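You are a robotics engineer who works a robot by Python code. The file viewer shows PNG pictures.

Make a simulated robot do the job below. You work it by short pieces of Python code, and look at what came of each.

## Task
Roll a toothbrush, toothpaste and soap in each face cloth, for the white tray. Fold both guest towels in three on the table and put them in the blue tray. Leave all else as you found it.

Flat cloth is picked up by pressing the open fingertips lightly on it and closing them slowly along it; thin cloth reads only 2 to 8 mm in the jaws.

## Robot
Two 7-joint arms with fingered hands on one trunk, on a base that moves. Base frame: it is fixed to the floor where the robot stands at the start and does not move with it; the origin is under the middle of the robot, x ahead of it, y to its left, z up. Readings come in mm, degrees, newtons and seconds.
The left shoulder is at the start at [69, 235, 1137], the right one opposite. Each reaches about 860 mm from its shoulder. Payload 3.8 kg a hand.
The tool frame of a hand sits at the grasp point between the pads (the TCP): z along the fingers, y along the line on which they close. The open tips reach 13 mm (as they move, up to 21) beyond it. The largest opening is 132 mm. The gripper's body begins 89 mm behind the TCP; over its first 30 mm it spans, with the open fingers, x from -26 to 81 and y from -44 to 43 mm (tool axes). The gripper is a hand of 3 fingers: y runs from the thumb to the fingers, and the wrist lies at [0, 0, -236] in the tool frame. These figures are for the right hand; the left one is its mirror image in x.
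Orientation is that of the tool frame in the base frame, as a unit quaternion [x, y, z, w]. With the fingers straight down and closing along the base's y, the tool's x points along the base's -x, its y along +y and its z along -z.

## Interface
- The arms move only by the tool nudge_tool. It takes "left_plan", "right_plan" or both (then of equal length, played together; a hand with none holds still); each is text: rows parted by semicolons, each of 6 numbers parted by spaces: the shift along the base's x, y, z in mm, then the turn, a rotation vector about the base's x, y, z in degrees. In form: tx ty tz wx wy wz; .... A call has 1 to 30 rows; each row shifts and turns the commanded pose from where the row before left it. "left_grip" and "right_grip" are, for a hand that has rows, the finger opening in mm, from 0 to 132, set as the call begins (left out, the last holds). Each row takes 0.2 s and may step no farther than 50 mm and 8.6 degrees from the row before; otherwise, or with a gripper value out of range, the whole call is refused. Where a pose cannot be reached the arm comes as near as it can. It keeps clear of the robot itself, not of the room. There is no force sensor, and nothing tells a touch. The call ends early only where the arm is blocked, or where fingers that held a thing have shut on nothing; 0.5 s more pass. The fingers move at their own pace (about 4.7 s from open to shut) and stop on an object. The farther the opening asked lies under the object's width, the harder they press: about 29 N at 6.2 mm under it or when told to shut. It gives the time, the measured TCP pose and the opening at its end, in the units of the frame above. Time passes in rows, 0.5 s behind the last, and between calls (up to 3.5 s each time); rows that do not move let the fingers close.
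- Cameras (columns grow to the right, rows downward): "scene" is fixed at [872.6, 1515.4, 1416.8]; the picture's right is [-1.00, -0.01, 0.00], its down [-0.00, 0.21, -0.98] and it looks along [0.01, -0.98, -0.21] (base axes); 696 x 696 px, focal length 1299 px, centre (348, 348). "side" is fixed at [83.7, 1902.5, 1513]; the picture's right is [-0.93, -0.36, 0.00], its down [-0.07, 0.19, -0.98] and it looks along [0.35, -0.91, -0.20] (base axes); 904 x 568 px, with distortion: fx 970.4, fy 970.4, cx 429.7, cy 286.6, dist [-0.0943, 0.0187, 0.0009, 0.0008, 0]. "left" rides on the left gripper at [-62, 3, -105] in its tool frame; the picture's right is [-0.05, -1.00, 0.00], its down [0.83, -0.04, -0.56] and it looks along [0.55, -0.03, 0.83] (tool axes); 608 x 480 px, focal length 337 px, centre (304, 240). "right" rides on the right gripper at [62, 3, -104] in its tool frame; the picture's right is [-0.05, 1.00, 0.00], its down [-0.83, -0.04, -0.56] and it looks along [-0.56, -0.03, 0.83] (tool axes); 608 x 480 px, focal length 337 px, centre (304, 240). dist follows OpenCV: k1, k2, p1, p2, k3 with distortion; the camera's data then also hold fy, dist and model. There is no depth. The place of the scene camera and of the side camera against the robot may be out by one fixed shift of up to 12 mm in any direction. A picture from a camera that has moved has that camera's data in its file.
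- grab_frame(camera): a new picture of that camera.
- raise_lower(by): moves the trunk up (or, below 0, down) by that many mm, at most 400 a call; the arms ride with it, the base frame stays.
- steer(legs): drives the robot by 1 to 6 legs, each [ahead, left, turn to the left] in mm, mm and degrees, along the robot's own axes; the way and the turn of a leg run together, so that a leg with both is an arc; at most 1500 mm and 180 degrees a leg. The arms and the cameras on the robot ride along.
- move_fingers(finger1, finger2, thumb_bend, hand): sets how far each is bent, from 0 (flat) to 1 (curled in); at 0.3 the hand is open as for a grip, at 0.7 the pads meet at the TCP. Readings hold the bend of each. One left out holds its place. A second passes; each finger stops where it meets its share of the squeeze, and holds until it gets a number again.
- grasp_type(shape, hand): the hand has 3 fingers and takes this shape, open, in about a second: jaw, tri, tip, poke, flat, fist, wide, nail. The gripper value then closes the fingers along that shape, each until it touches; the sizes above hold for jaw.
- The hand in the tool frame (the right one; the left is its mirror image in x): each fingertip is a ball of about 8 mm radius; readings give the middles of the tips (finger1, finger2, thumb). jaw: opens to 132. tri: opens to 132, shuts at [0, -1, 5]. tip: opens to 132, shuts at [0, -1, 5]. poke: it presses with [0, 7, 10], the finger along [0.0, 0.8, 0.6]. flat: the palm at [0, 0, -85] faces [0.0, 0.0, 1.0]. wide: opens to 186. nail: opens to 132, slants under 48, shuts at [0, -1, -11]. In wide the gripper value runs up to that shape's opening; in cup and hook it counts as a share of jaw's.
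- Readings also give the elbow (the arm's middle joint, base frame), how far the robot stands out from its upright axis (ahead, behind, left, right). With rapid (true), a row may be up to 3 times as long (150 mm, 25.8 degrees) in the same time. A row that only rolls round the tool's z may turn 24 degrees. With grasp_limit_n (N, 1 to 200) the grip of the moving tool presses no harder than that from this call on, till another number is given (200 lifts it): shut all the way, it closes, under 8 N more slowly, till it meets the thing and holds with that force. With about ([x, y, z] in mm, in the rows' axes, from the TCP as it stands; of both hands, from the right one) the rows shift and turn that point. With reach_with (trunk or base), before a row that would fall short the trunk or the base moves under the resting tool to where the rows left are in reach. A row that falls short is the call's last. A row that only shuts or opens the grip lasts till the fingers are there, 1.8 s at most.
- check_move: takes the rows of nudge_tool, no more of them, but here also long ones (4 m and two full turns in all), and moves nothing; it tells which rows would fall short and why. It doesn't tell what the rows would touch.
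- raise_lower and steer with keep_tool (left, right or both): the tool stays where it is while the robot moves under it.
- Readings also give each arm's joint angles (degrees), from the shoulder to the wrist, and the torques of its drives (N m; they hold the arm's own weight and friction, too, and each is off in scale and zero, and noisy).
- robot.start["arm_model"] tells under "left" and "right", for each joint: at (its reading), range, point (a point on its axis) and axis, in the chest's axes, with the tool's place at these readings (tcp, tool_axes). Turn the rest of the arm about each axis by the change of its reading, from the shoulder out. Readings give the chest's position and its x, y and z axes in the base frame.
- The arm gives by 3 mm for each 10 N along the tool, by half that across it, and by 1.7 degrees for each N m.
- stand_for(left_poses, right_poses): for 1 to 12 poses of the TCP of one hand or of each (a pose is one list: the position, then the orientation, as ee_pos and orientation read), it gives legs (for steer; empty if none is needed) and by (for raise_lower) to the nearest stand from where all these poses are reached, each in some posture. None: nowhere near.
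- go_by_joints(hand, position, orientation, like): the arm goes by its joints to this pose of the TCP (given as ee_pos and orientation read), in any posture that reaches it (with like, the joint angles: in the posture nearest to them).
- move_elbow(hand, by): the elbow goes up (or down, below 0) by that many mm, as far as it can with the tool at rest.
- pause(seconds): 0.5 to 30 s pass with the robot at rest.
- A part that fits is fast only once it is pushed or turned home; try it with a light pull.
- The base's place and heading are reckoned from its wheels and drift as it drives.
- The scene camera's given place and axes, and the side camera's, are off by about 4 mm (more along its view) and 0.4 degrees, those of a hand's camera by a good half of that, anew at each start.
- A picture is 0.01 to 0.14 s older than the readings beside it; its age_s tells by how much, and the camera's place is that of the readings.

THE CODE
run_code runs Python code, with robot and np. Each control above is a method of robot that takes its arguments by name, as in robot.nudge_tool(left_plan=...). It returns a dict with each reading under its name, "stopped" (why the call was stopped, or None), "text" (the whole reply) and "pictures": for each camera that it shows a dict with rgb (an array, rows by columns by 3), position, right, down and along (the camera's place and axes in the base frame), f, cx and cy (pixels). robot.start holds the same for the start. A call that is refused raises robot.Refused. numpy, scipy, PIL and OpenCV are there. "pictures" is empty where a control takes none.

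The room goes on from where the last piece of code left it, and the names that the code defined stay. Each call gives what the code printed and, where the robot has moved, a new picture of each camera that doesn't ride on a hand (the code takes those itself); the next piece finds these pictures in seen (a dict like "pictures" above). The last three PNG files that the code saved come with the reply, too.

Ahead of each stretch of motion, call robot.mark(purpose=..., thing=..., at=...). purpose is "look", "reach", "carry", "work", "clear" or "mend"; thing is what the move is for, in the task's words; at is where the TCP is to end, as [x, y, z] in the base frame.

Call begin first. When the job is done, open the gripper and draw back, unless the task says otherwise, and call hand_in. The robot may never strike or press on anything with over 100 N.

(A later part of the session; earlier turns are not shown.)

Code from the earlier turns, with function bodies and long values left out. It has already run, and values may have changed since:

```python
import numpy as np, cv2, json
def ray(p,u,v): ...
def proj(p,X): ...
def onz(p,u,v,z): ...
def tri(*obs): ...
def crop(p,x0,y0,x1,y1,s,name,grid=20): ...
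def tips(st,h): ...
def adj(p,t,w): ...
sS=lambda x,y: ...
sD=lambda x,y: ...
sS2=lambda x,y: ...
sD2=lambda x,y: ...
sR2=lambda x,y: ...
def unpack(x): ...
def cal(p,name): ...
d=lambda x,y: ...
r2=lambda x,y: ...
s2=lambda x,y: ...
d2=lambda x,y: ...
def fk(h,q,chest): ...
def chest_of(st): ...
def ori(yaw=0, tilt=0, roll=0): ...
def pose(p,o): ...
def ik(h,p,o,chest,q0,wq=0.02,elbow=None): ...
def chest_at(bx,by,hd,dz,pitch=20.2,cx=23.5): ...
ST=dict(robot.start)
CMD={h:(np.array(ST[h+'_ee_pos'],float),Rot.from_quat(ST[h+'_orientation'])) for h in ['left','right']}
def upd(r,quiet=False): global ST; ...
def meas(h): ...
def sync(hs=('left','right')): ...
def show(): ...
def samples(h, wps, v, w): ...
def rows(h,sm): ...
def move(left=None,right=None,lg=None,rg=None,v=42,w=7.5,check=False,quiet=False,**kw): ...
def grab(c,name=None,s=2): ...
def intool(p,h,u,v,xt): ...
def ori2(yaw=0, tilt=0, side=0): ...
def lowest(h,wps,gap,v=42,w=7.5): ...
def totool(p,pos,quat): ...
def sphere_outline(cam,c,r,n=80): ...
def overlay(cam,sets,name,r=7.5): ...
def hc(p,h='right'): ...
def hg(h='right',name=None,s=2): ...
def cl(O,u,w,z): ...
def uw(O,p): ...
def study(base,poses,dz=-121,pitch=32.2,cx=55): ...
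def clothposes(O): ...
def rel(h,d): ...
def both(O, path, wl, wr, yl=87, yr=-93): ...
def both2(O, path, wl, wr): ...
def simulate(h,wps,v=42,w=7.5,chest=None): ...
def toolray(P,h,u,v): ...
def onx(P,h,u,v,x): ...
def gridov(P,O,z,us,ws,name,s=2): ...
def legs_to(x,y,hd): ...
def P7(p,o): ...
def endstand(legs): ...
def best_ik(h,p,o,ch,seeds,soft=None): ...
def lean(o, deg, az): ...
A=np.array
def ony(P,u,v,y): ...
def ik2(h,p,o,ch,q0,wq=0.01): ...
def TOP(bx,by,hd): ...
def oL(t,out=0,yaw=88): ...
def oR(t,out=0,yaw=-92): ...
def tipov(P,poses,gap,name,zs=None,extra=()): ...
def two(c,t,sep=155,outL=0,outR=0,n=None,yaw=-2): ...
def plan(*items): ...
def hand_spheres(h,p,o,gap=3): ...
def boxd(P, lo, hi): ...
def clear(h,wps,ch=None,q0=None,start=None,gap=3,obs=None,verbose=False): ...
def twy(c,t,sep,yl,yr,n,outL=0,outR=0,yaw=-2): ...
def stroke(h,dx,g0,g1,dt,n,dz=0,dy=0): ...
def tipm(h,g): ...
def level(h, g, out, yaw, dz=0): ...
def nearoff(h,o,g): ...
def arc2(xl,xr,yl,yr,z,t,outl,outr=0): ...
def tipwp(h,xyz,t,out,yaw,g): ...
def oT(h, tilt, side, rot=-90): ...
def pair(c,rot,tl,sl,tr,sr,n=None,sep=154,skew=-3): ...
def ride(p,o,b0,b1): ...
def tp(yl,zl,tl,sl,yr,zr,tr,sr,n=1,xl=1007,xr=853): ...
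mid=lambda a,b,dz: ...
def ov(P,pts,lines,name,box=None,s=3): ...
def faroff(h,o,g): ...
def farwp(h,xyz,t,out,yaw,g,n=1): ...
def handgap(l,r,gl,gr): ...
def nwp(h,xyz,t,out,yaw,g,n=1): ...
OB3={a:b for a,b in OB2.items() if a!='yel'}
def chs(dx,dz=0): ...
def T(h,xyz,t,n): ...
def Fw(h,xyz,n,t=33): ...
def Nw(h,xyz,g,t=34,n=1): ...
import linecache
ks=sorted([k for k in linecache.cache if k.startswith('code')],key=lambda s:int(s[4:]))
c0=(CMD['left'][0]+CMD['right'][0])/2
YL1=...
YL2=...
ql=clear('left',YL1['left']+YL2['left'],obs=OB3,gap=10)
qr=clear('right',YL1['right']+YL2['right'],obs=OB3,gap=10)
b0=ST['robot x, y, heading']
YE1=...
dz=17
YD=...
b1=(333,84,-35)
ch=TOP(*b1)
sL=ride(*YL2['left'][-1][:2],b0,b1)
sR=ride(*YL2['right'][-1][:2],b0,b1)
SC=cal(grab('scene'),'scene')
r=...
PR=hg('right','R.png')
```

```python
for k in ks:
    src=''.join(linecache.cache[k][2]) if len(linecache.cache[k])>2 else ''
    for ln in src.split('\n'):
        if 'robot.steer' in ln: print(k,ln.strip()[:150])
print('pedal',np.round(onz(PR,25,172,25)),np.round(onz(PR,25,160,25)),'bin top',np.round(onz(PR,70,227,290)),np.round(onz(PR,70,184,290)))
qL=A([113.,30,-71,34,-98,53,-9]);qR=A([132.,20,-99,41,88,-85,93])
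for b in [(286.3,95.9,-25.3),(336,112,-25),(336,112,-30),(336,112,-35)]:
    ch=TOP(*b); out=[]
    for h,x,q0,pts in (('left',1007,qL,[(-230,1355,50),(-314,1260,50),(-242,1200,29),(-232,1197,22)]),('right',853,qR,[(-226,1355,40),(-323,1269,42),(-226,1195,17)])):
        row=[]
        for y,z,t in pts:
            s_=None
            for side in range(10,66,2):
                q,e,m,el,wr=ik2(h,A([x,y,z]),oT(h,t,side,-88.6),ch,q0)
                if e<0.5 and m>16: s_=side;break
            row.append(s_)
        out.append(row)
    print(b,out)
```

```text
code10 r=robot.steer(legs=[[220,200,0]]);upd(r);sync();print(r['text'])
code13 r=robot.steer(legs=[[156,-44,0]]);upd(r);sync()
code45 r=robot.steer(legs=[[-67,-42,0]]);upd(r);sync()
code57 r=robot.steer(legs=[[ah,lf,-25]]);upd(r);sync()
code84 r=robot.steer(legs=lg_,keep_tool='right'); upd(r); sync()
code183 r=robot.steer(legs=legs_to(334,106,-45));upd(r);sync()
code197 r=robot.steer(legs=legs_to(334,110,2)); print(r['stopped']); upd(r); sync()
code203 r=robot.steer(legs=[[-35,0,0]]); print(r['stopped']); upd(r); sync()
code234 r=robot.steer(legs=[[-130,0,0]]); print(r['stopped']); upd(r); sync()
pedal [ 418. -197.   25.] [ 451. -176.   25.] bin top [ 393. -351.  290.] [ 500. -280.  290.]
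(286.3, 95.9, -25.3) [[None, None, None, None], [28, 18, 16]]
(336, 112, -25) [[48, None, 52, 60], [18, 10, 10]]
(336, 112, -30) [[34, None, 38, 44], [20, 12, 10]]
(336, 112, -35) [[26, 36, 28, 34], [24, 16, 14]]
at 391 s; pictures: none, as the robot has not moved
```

```python
lg_=legs_to(335,111,-25.3)+[[0,0,-10.2]]; print(lg_)
robot.mark(purpose="carry",thing="folded yellow guest towel, to the blue tray",at=[1007,-232,1197])
r=robot.steer(legs=lg_); print(r['stopped']); upd(r); sync()
print(ST['left_fingertips'],ST['right_fingertips'])
PL=hg('left','L.png'); PR=hg('right','R.png')
```

```text
[[37.57571643133329, 34.463974446834015, 0.0], [0, 0, -10.2]]
None
t 393.4 stopped None base [343.5, 117.1, -35.4] chest [328.0, 125.0, 1181.2]
left [ 800.3 -159.4 1356.7] err [  9.8 -68.5  -1. ] [ -0.    0.1 -10.1] gap 6.1 q [132.0, 45.4, -71.3, 76.7, -90.1, 93.2, 48.0] elb [729.0, 200.2, 1411.1]
right [ 681.  -255.9 1357.6] err [ -9.1 -49.3  -0.5] [ -0.   0. -10.] gap 13.3 q [141.8, 57.9, -85.4, 87.0, 103.4, -89.8, 71.8] elb [313.9, -294.9, 1441.0]
[[-11.8, 3.0, 5.0], [12.0, 2.4, 4.5], [0.0, -20.2, 3.7]] [[12.6, 13.0, 4.4], [-12.1, 12.4, 4.1], [-0.3, -11.3, 1.5]]
at 395 s; pictures: scene, side, L.png, R.png
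```

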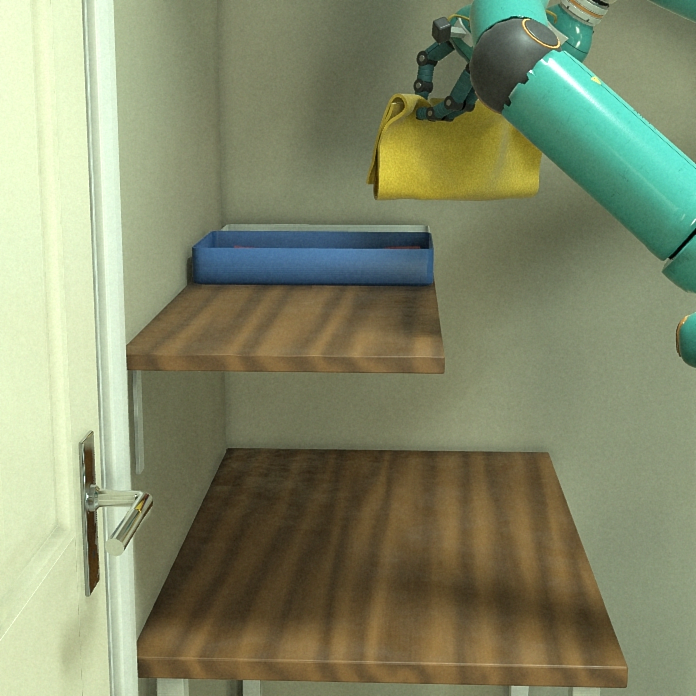

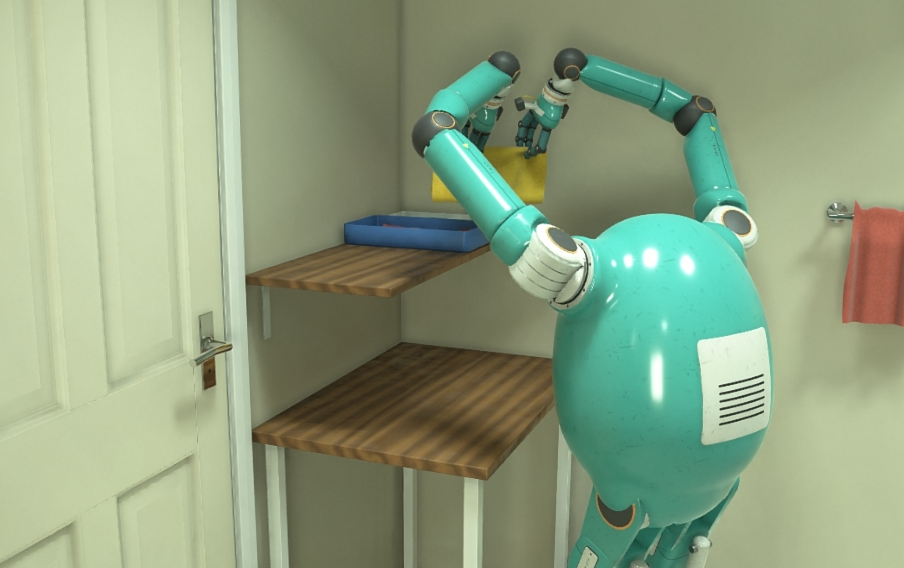

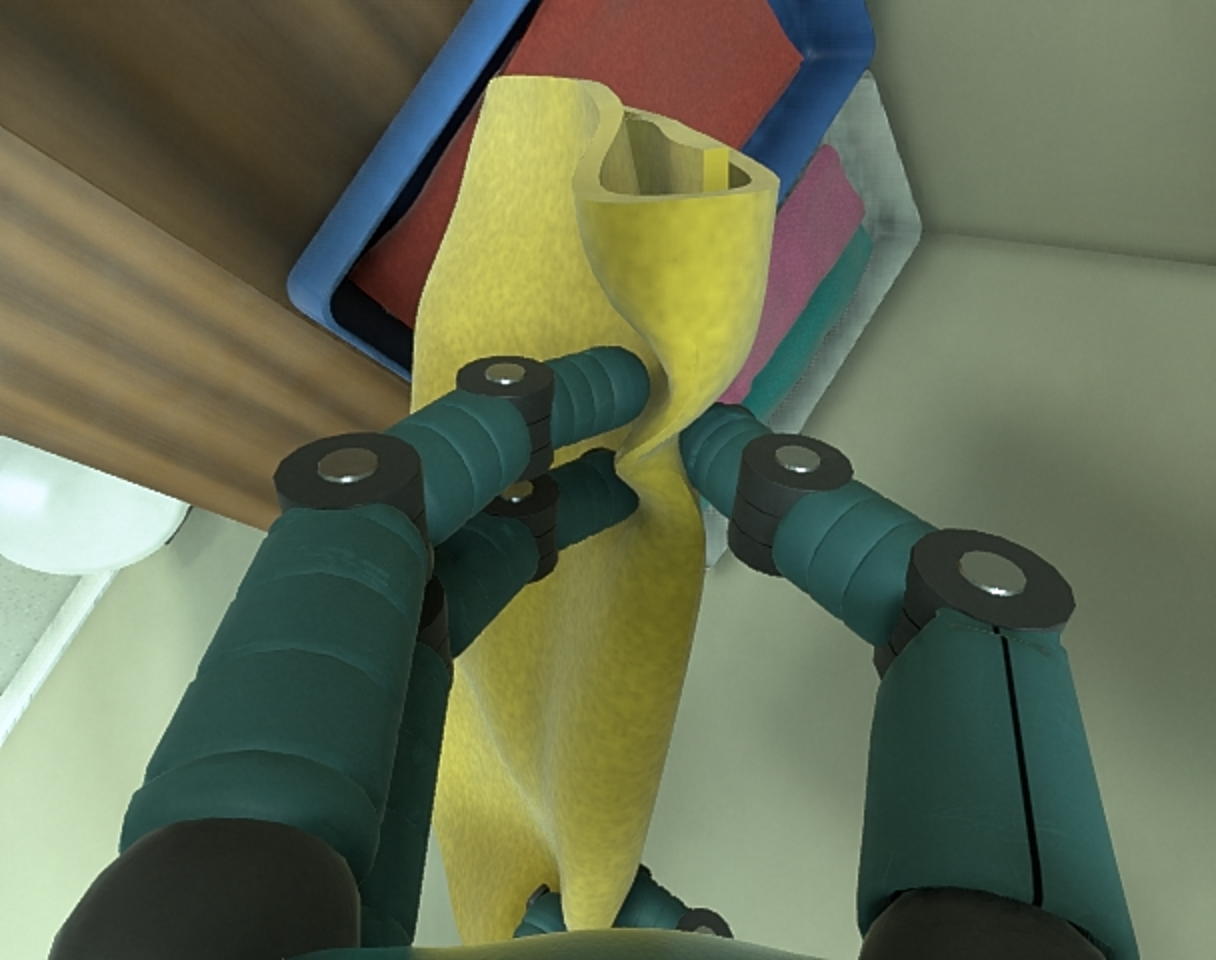

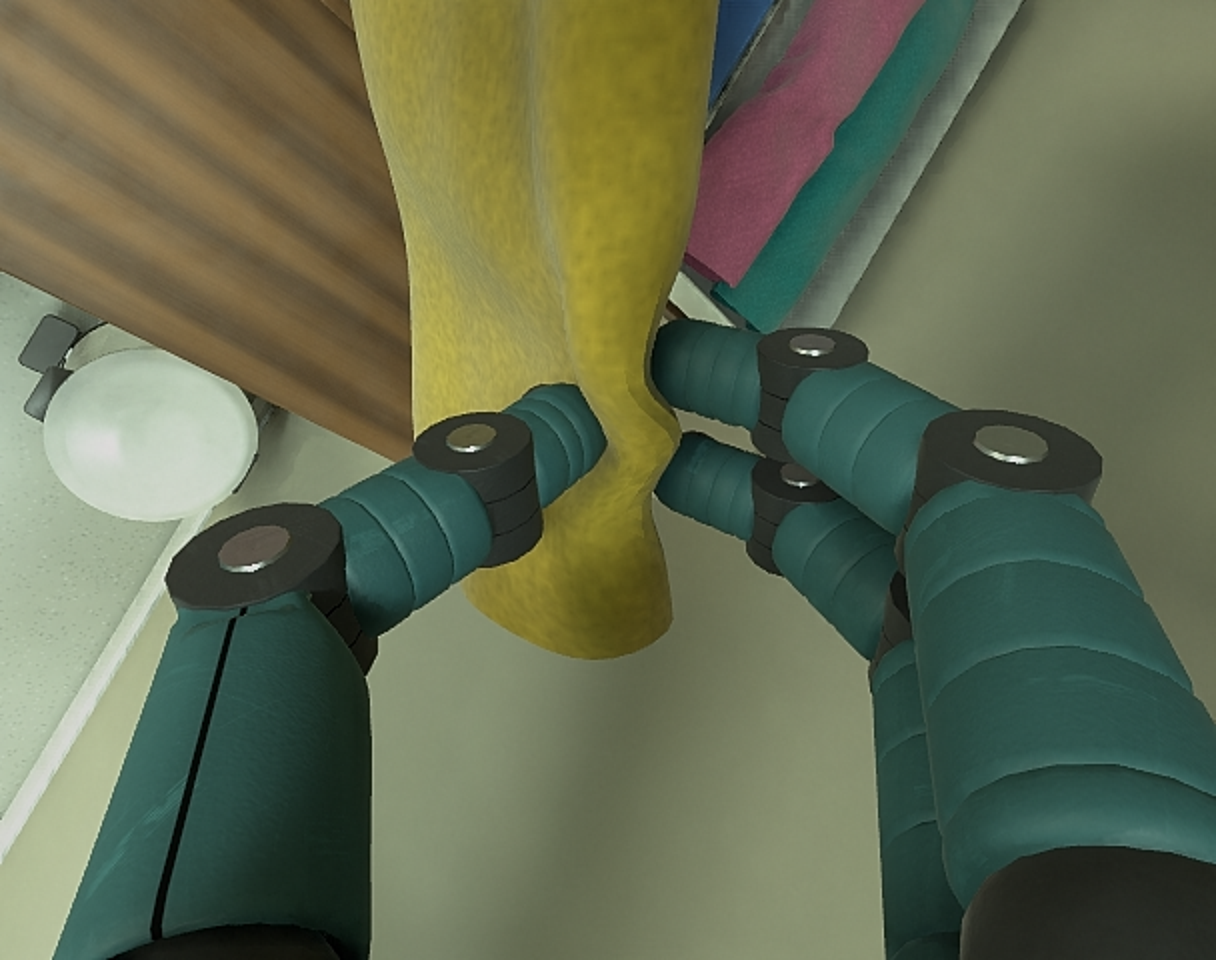

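```python
print('rim',[np.round(onz(PL,*uv,1181)) for uv in [(146,146),(160,118),(237,2),(203,188),(436,22),(430,40)]])
print('red',[np.round(onz(PL,*uv,1153)) for uv in [(174,138),(400,31),(268,2)]])
YE1=plan(pair((805,-215,1358),-68,44,14,37,18,3),pair((875,-222,1357),-82,48,21,39,24,3),pair((930,-228,1355),-88.6,50,26,40,27,2))
ql=clear('left',YE1['left'],obs=OB3,gap=12);qr=clear('right',YE1['right'],obs=OB3,gap=12)
rr=move(**YE1,check=True)
if 'every row is in reach' in rr['text']:
    r=move(**YE1)
    print(ST['left_fingertips'],ST['right_fingertips'])
    PL=hg('left','L.png'); PR=hg('right','R.png')
    SC=cal(grab('scene'),'scene'); crop(SC,160,60,480,320,4,'a.png')
```

```text
rim [array([ 792., -155., 1181.]), array([ 815., -153., 1181.]), array([ 918., -155., 1181.]), array([ 788., -210., 1181.]), array([1094., -348., 1181.]), array([1076., -355., 1181.])]
red [array([ 811., -179., 1153.]), array([1068., -333., 1153.]), array([ 954., -185., 1153.])]
  l [ 878. -190. 1358.] step 28/5.6 e 0.0 m 35 [126.  47. -70.  68. -93.  80.  22.] el [ 752.  202. 1383.] {}
  l [ 952. -215. 1357.] step 26/3.6 e 0.0 m 45 [121.  43. -68.  51. -92.  70.  -1.] el [ 758.  181. 1360.] {}
  l [1007. -230. 1355.] step 29/2.3 e 0.0 m 25 [121.  34. -65.  27. -89.  65. -22.] el [ 740.  135. 1351.] {}
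  r [ 732. -240. 1358.] step 18/5.4 e 0.0 m 27 [143.  48. -89.  79.  98. -88.  89.] el [ 359. -260. 1448.] {}
  r [ 798. -229. 1357.] step 22/3.8 e 0.0 m 27 [142.  33. -92.  62.  94. -88.  96.] el [ 420. -205. 1439.] {}
  r [ 853. -226. 1355.] step 27/2.7 e 0.0 m 28 [140.  18. -94.  37.  92. -87.  90.] el [ 475. -145. 1407.] {}
8 rows: every row is in reach
left fingertips at the last pose, as now bent (base frame): [[1018.0, -228.0, 1354.0], [997.0, -237.0, 1348.0], [1007.0, -247.0, 1368.0]]
right fingertips at the last pose, as now bent (base frame): [[864.0, -234.0, 1365.0], [843.0, -242.0, 1357.0], [853.0, -218.0, 1347.0]]
t 397.2 stopped None base [343.4, 117.0, -35.5] chest [327.3, 124.9, 1181.2]
left [1005.  -230.8 1356.4] err [-2.  -0.7  1.4] [ 0.  -0.1 -0. ] gap 6.1 q [120.6, 33.8, -64.6, 27.3, -89.8, 65.1, -21.8] elb [739.1, 135.1, 1351.1]
right [ 852.9 -225.9 1354.9] err [-0.1 -0.  -0.1] [ 0.2 -0.1 -0.4] gap 13.1 q [139.2, 17.4, -91.8, 35.9, 89.5, -88.0, 90.2] elb [476.2, -144.9, 1404.0]
[[-11.8, 3.0, 5.0], [12.0, 2.4, 4.5], [0.0, -20.2, 3.7]] [[12.6, 13.0, 4.4], [-12.1, 12.4, 4.1], [-0.3, -11.3, 1.5]]
at 398 s; pictures: scene, side, L.png, R.png, a.png
```

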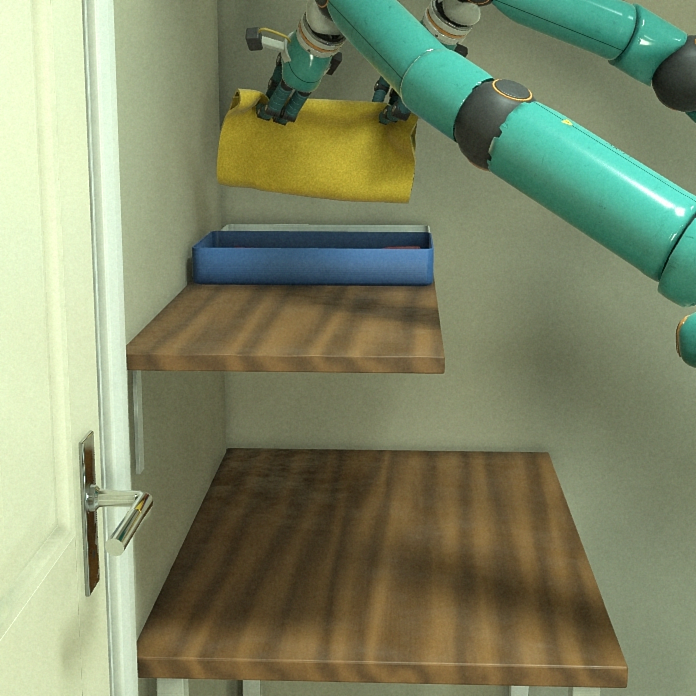

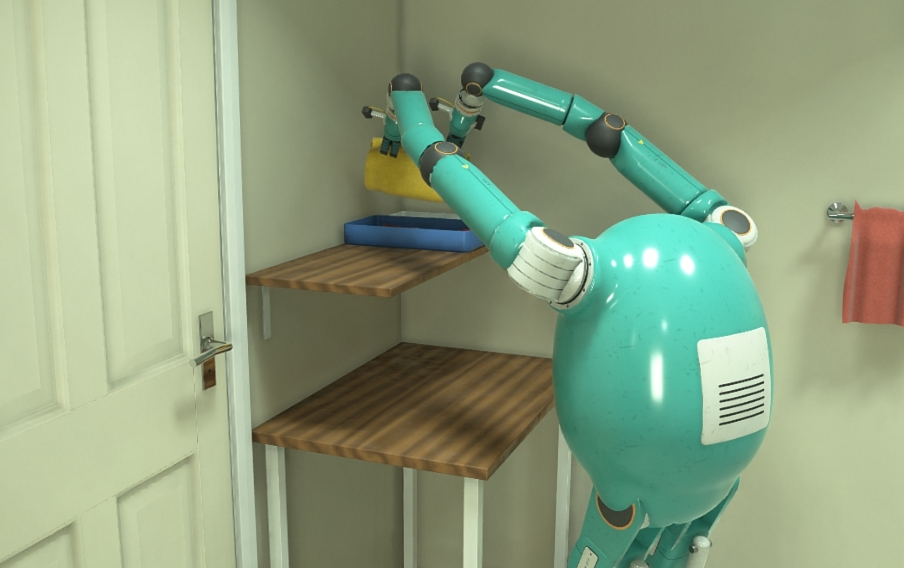

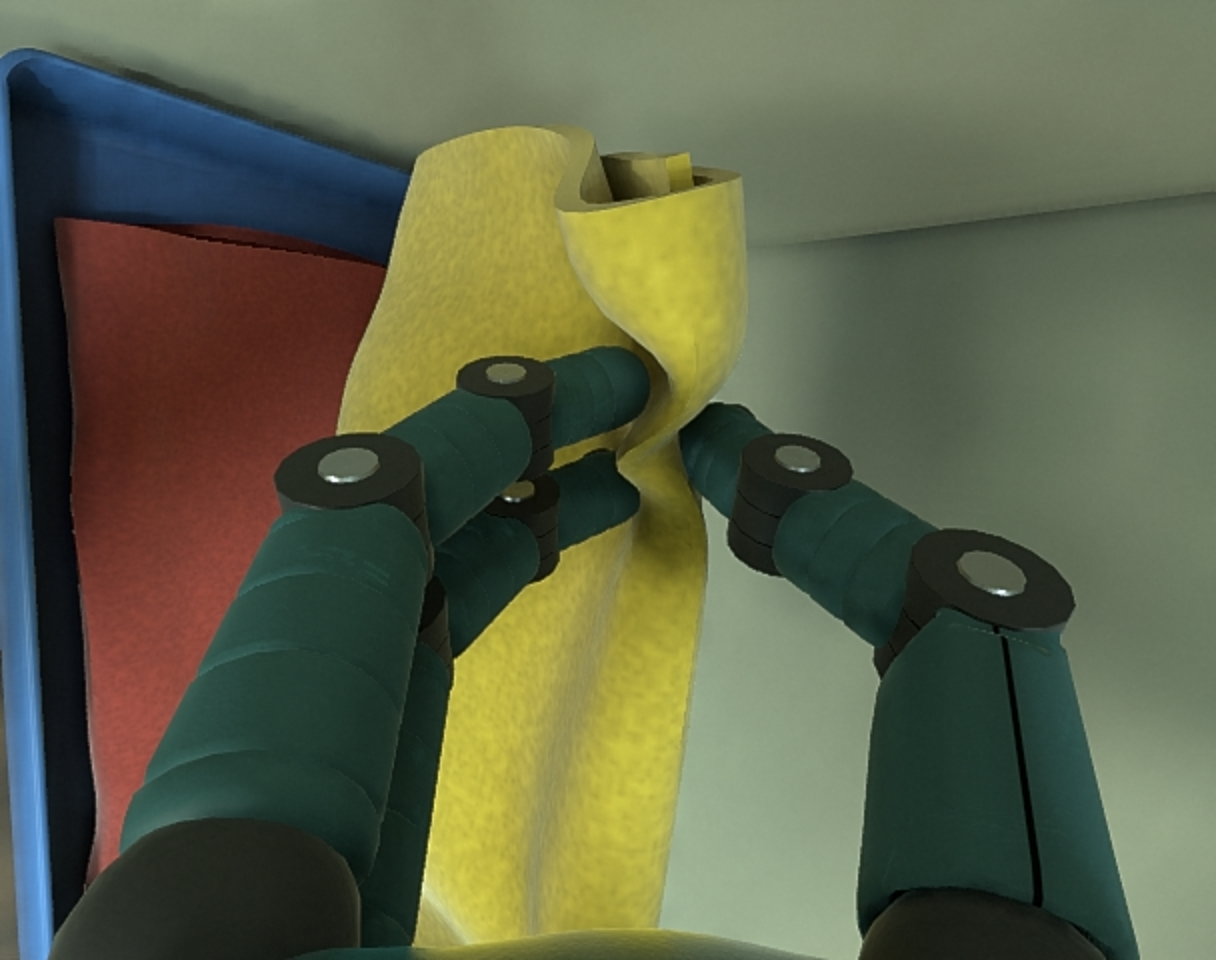

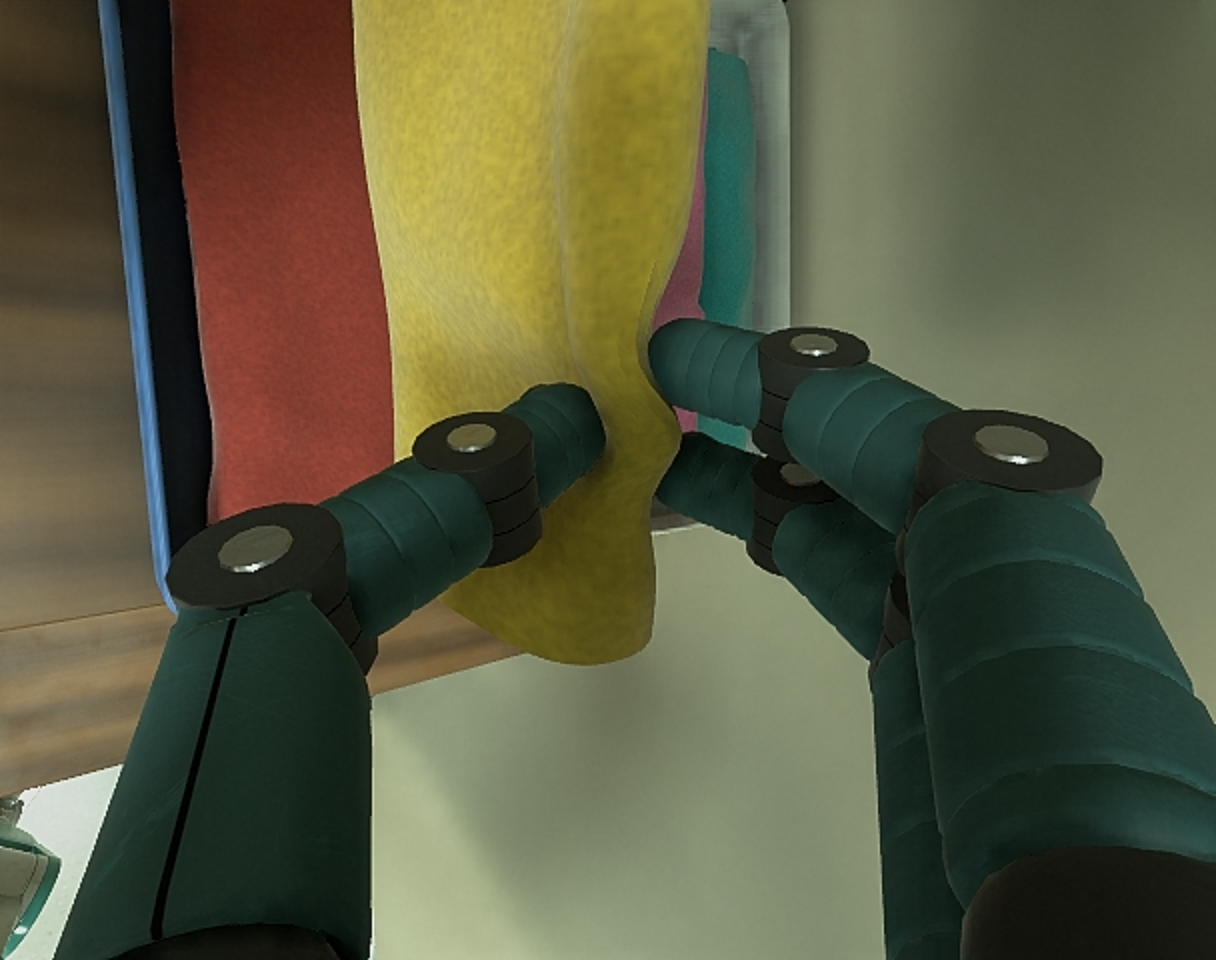

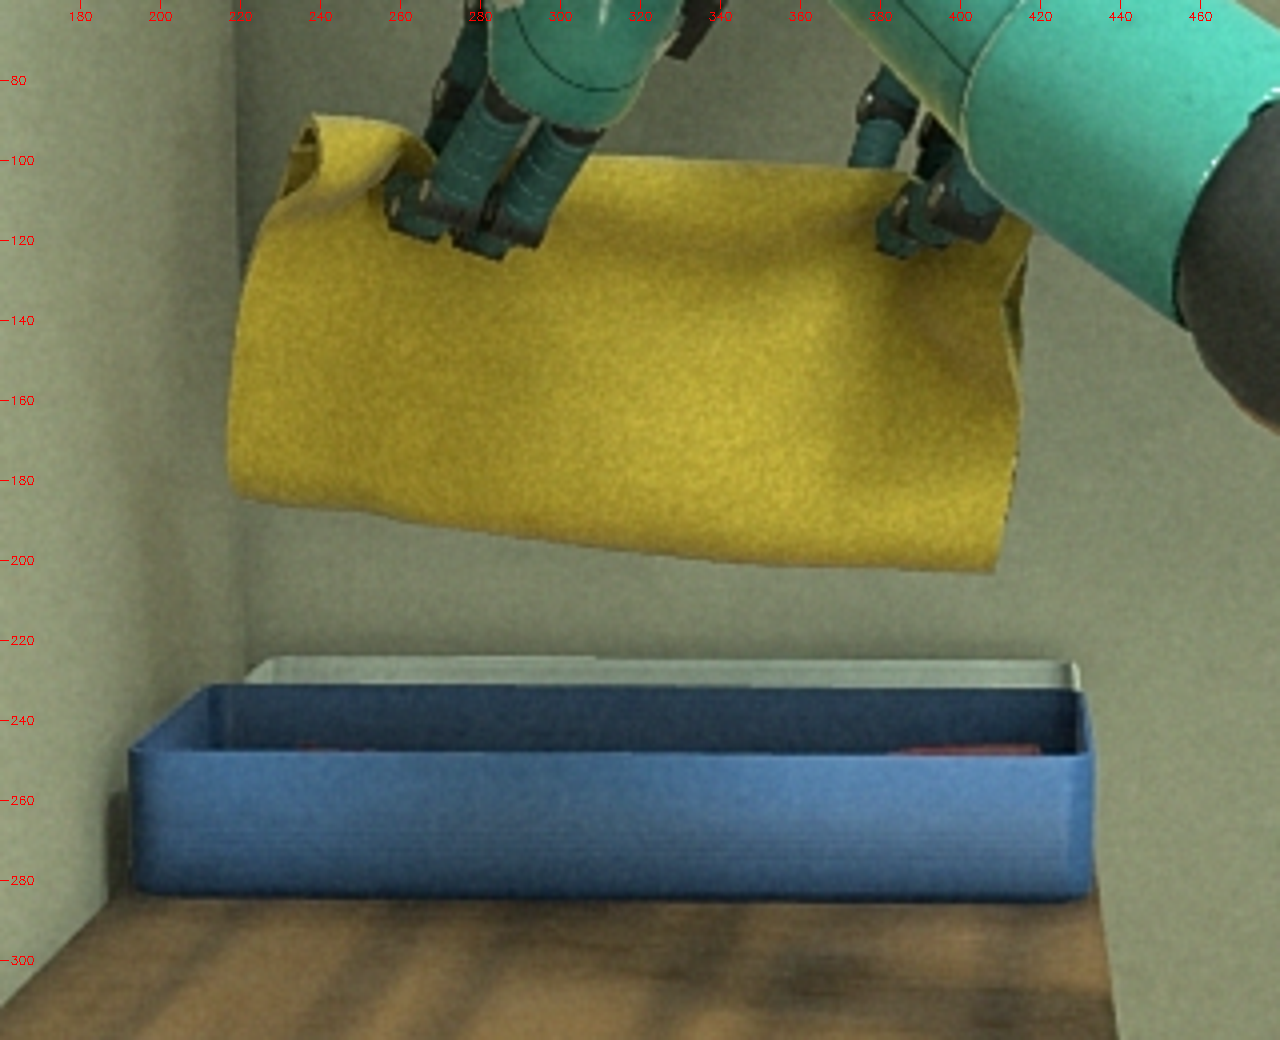

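```python
SD=cal(grab('side'),'side')
print('rim L',[np.round(onz(PL,*uv,1181)) for uv in [(3,38),(12,26),(100,49),(200,83),(2,200),(13,400),(18,470)]])
print('rim R',[np.round(onz(PR,*uv,1181)) for uv in [(54,3),(68,150),(81,285)]])
print('red L',[np.round(onz(PL,*uv,1153)) for uv in [(28,110),(190,132),(37,250),(46,420)]],'red R',[np.round(onz(PR,*uv,1153)) for uv in [(86,20),(100,170),(104,260)]])
print('far bottom corner',tri((SC,218,183),(PL,208,78)),tri((SC,218,183),(SD,365,187)))
print('near bottom',[np.round(ony(SC,409,203,y)) for y in (-250,-275)],'mid',[np.round(ony(SC,320,198,y)) for y in (-250,-275)])
for z in (1238,1250): print(z,[np.round(onz(PR,*uv,z)) for uv in [(177,3),(187,110),(197,220)]],[np.round(onz(PL,*uv,z)) for uv in [(208,78),(190,148),(170,210)]])
for h in ('left','right'): print(h,np.round(tips(ST,h),1),[np.round(proj(SC,t)) for t in tips(ST,h)])
```

```text
rim L [array([1095., -177., 1181.]), array([1103., -181., 1181.]), array([1105., -225., 1181.]), array([1103., -300., 1181.]), array([1007., -170., 1181.]), array([ 885., -165., 1181.]), array([ 838., -164., 1181.])]
rim R [array([ 987., -172., 1181.]), array([ 898., -169., 1181.]), array([ 809., -166., 1181.])]
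red L [array([1064., -191., 1153.]), array([1067., -307., 1153.]), array([ 972., -189., 1153.]), array([ 847., -186., 1153.])] red R [array([ 995., -192., 1153.]), array([ 888., -189., 1153.]), array([ 820., -184., 1153.])]
far bottom corner (array([1080.4, -254.1, 1259.4]), [array([-0., -0.]), array([ 0. , -0.1])]) (array([1079.7, -246.3, 1262. ]), [array([-0.2, -1.4]), array([0.1, 0.7])])
near bottom [array([ 819., -250., 1233.]), array([ 819., -275., 1230.])] mid [array([ 941., -250., 1239.]), array([ 942., -275., 1237.])]
1238 [array([ 977., -229., 1238.]), array([ 916., -229., 1238.]), array([ 849., -229., 1238.])] [array([1088., -269., 1238.]), array([1042., -255., 1238.]), array([1003., -240., 1238.])]
1250 [array([ 971., -225., 1250.]), array([ 913., -224., 1250.]), array([ 849., -224., 1250.])] [array([1084., -261., 1250.]), array([1040., -247., 1250.]), array([1003., -233., 1250.])]
left [[1017.9 -228.6 1354.7]
 [ 996.2 -236.  1348.4]
 [1006.2 -246.7 1369.4]] [array([261., 113.]), array([278., 117.]), array([271., 101.])]
right [[ 866.  -235.1 1364.4]
 [ 843.8 -241.2 1355.6]
 [ 853.4 -218.  1346.7]] [array([375., 105.]), array([392., 112.]), array([385., 119.])]
at 398 s; pictures: none, as the robot has not moved
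```

```python
def tq(*a,n=1): return tp(*a,n=n,xl=1003,xr=849)
YD1=plan(tq(-260,1326,50,27,-266,1335,41,26,n=2),tq(-286,1292,50,29,-300,1305,42,23,n=2),tq(-297,1271,50,30,-314,1285,42,21,n=1),tq(-301,1261,50,30,-318,1275,42,20,n=1))
ql=clear('left',YD1['left'],obs=OB3,gap=12);qr=clear('right',YD1['right'],obs=OB3,gap=12)
rr=move(**YD1,check=True)
if 'every row is in reach' in rr['text']:
    robot.mark(purpose="carry",thing="folded yellow guest towel, lay it in the blue tray",at=[1003,-232,1199])
    r=move(**YD1)
    PL=hg('left','L.png'); PR=hg('right','R.png')
    SC=cal(grab('scene'),'scene'); crop(SC,160,100,480,320,4,'a.png')
```

```text
l [1003. -260. 1326.] step 21/0.5 e 0.0 m 24 [119.  30. -66.  26. -91.  61. -20.] el [ 734.  115. 1336.] {}
  l [1003. -286. 1292.] step 21/1.0 e 0.0 m 23 [117.  26. -68.  25. -94.  57. -16.] el [ 730.   99. 1319.] {}
  l [1003. -297. 1271.] step 24/1.0 e 0.0 m 25 [115.  26. -69.  27. -96.  54. -13.] el [ 732.   95. 1308.] {}
  l [1003. -301. 1261.] step 11/0.0 e 0.0 m 25 [114.  25. -70.  27. -96.  53. -12.] el [ 733.   94. 1303.] {}
  r [ 849. -266. 1335.] step 23/0.7 e 0.0 m 29 [137.  23. -93.  43.  88. -86.  91.] el [ 468. -179. 1401.] {}
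  r [ 849. -300. 1305.] step 23/1.6 e 0.0 m 30 [133.  24. -95.  44.  86. -85.  91.] el [ 473. -194. 1387.] {}
  r [ 849. -314. 1285.] step 24/2.0 e 0.0 m 31 [132.  24. -96.  43.  86. -84.  91.] el [ 477. -198. 1378.] {}
  r [ 849. -318. 1275.] step 11/1.0 e 0.0 m 30 [131.  23. -97.  43.  86. -85.  91.] el [ 480. -199. 1373.] {}
6 rows: every row is in reach
left fingertips at the last pose, as now bent (base frame): [[1014.0, -299.0, 1261.0], [993.0, -308.0, 1253.0], [1003.0, -317.0, 1274.0]]
right fingertips at the last pose, as now bent (base frame): [[860.0, -328.0, 1284.0], [838.0, -333.0, 1278.0], [848.0, -311.0, 1267.0]]
t 400.0 stopped None base [343.4, 117.0, -35.5] chest [326.8, 124.8, 1181.3]
left [1000.5 -302.  1261.1] err [-2.5 -1.   0.1] [ 0.2 -0.  -0.1] gap 6.1 q [114.3, 25.4, -70.1, 28.0, -96.4, 53.5, -11.7] elb [733.1, 93.9, 1303.0]
right [ 847.7 -318.6 1274.8] err [-1.3 -0.6 -0.2] [ 0.3 -0.1  0. ] gap 13.1 q [130.9, 23.4, -97.6, 43.1, 86.7, -84.2, 91.6] elb [478.9, -200.0, 1374.1]
at 400 s; pictures: scene, side, L.png, R.png, a.png
```

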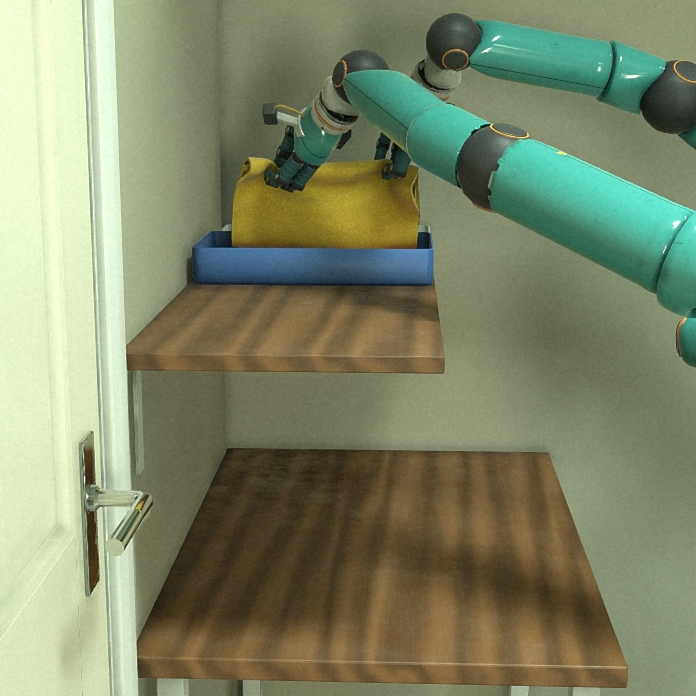

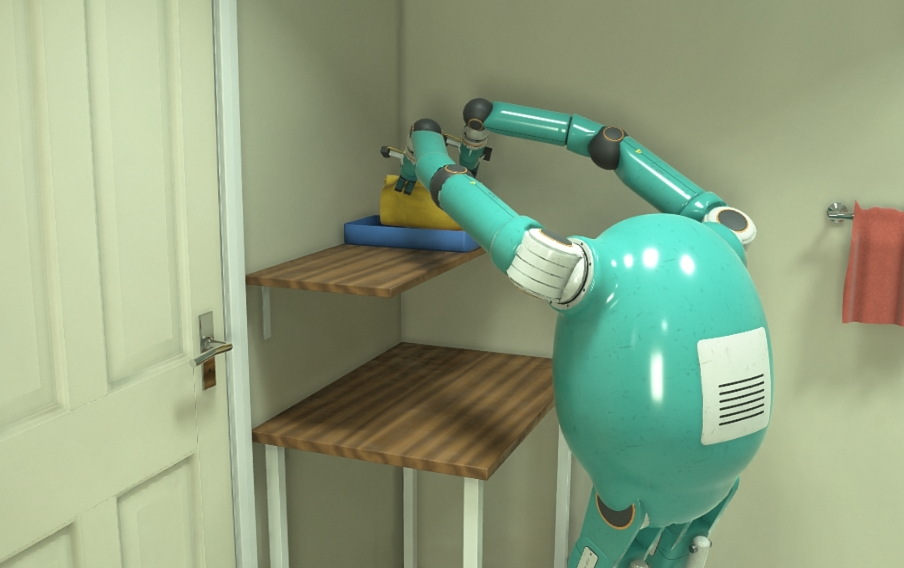

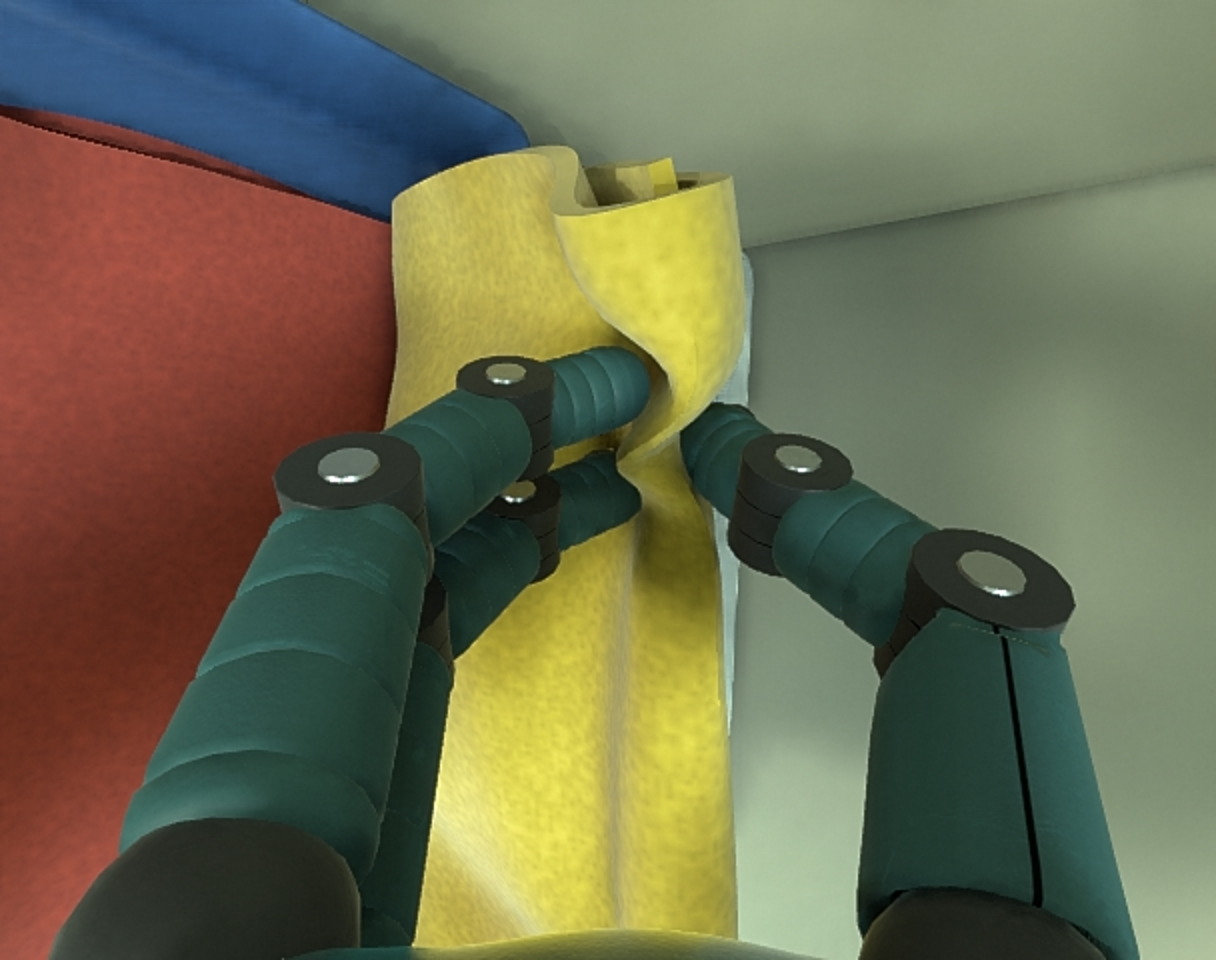

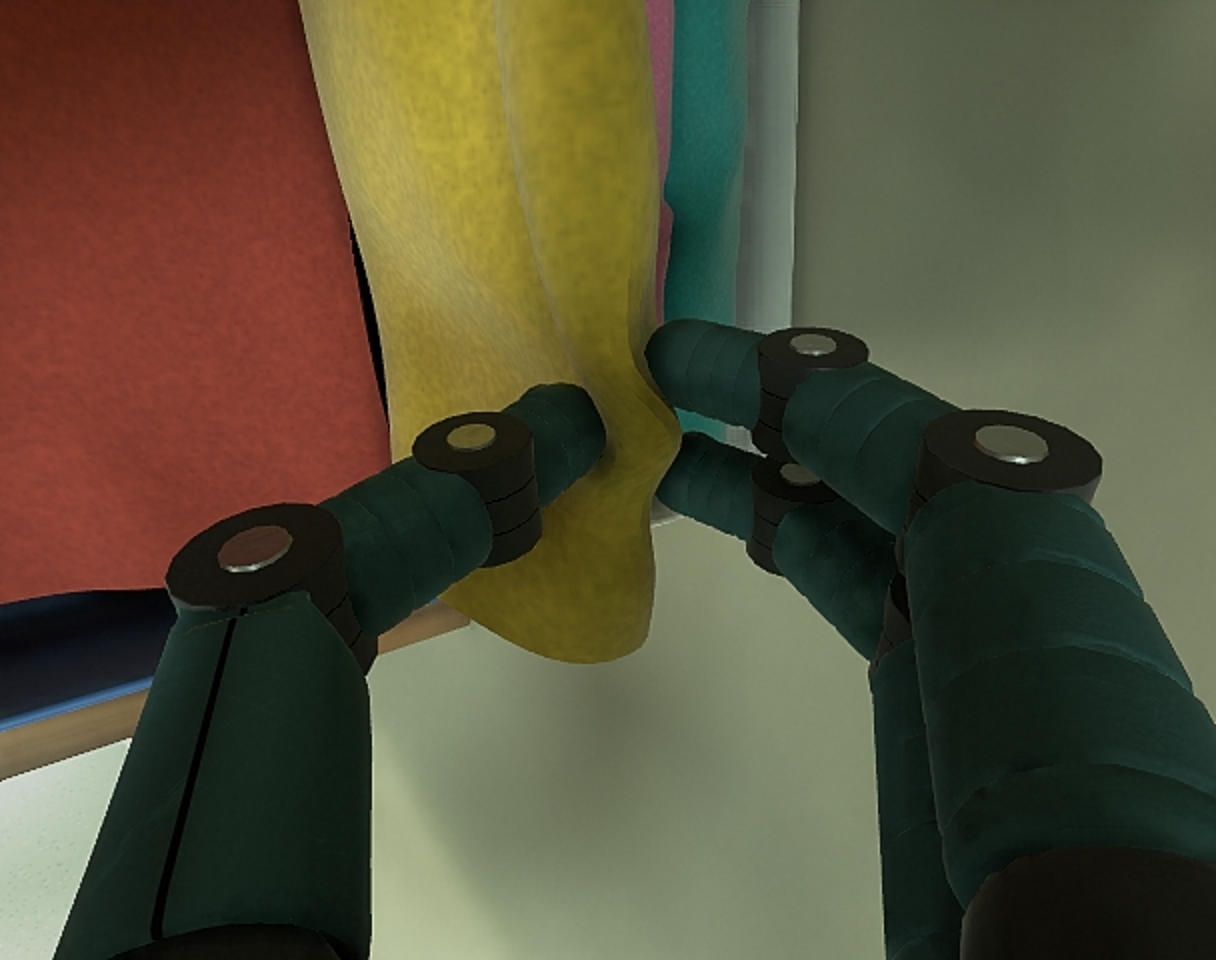

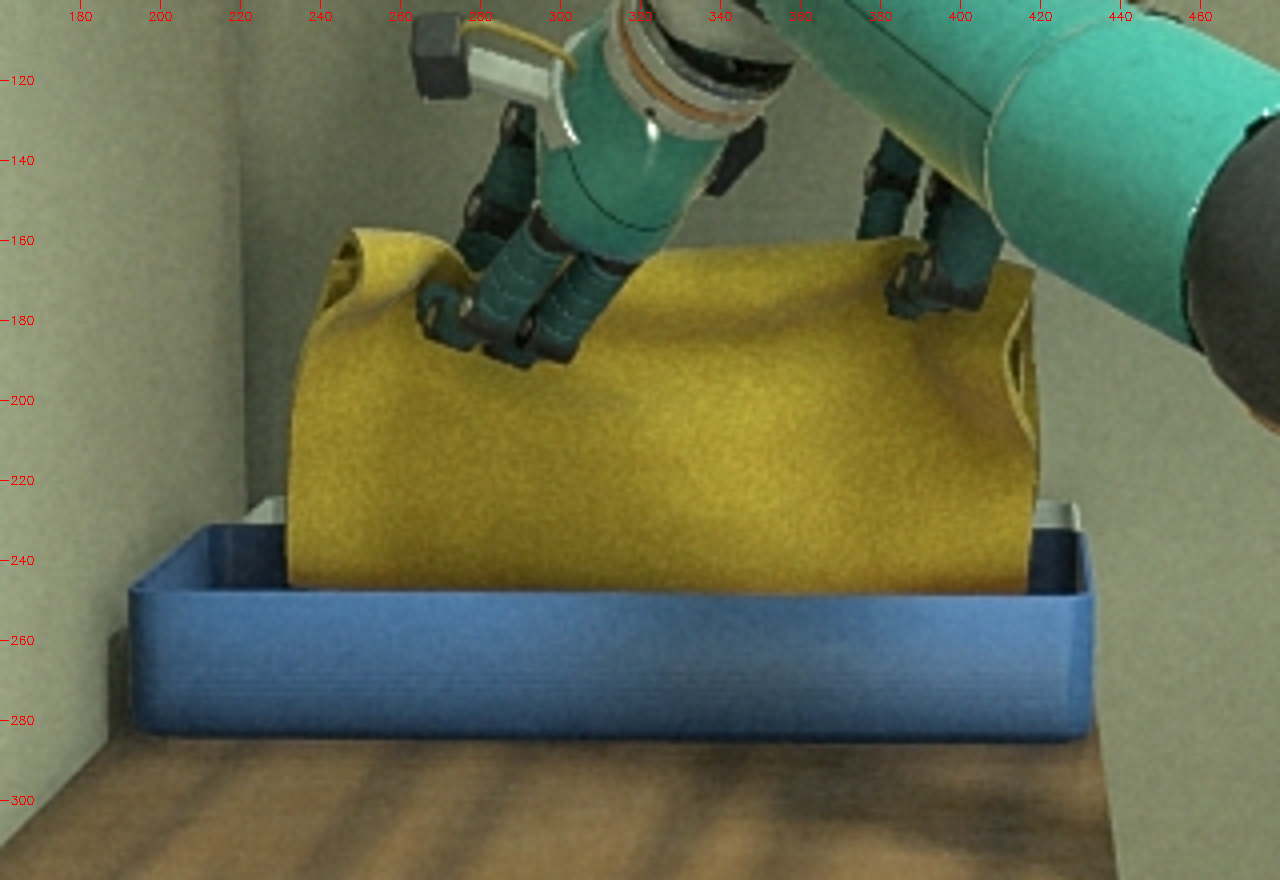

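```python
for z in (1155,1165): print(z,[np.round(onz(PR,*uv,z)) for uv in [(150,3),(174,110),(194,220)]],[np.round(onz(PL,*uv,z)) for uv in [(196,100),(198,160),(193,213)]])
print('red right edge',[np.round(onz(PR,*uv,1153)) for uv in [(174,110),(190,200)]])
print('far right rim corner',np.round(onz(PL,258,60,1181)),np.round(onz(PL,264,72,1181)))
YD2=plan(tq(-299,1250,49,30,-310,1261,41,19),tq(-288,1241,45,29,-294,1249,38,18),tq(-272,1230,40,28,-275,1235,34,17),tq(-255,1216,35,27,-254,1219,30,16),tq(-242,1203,29,26,-237,1203,25,15))
ql=clear('left',YD2['left'],obs=OB3,gap=12);qr=clear('right',YD2['right'],obs=OB3,gap=12)
```

```text
1155 [array([ 953., -315., 1155.]), array([ 899., -320., 1155.]), array([ 832., -323., 1155.])] [array([1072., -320., 1155.]), array([1036., -322., 1155.]), array([1003., -318., 1155.])]
1165 [array([ 949., -312., 1165.]), array([ 897., -316., 1165.]), array([ 834., -319., 1165.])] [array([1068., -314., 1165.]), array([1034., -315., 1165.]), array([1003., -312., 1165.])]
red right edge [array([ 899., -321., 1153.]), array([ 845., -323., 1153.])]
far right rim corner [1098. -346. 1181.] [1092. -352. 1181.]
  l [1003. -299. 1250.] step 11/1.0 e 0.0 m 28 [113.  26. -71.  30. -97.  53. -11.] el [ 738.   98. 1299.] {}
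  l [1003. -288. 1241.] step 14/4.1 e 0.0 m 27 [114.  26. -71.  29. -96.  57. -14.] el [ 737.   97. 1300.] {}
  l [1003. -272. 1230.] step 19/5.1 e 0.0 m 26 [114.  26. -71.  28. -95.  62. -17.] el [ 737.   99. 1302.] {}
  l [1003. -255. 1216.] step 22/5.1 e 0.0 m 27 [114.  27. -72.  29. -95.  66. -20.] el [ 741.  103. 1302.] {'tl': 40}
  l [1003. -242. 1203.] step 18/6.0 e 0.0 m 18 [115.  23. -72.  20. -94.  70. -27.] el [ 725.   84. 1301.] {'tl': 28}
  r [ 849. -310. 1261.] step 16/1.4 e 0.0 m 30 [130.  22. -98.  44.  87. -85.  93.] el [ 483. -197. 1370.] {}
  r [ 849. -294. 1249.] step 20/3.1 e 0.0 m 29 [130.  21. -97.  43.  89. -86.  94.] el [ 487. -193. 1366.] {}
  r [ 849. -275. 1235.] step 24/4.1 e 0.0 m 28 [129.  20. -95.  42.  91. -87.  96.] el [ 491. -189. 1361.] {}
  r [ 849. -254. 1219.] step 26/4.1 e 0.0 m 27 [128.  19. -93.  42.  94. -88.  98.] el [ 495. -185. 1356.] {}
  r [ 849. -237. 1203.] step 23/5.1 e 0.0 m 26 [127.  18. -92.  41.  96. -89.  99.] el [ 499. -185. 1349.] {'tl': 31}
at 400 s; pictures: none, as the robot has not moved
```

```python
r=move(**YD2)
PL=hg('left','L.png'); PR=hg('right','R.png')
SC=cal(grab('scene'),'scene'); crop(SC,160,100,480,320,4,'a.png')
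```

```text
t 401.6 stopped None base [343.4, 116.9, -35.5] chest [326.9, 124.3, 1181.1]
left [1000.8 -243.3 1203.4] err [-2.2 -1.3  0.4] [ 0.1 -0.1 -0.2] gap 6.1 q [114.7, 24.0, -72.8, 22.3, -93.9, 70.5, -25.5] elb [728.0, 87.1, 1302.0]
right [ 847.3 -237.5 1203.1] err [-1.7 -0.5  0.1] [ 0.  -0.2 -0.3] gap 13.1 q [127.8, 18.7, -93.1, 41.8, 97.6, -88.4, 99.6] elb [497.0, -185.9, 1352.0]
at 402 s; pictures: scene, side, L.png, R.png, a.png
```

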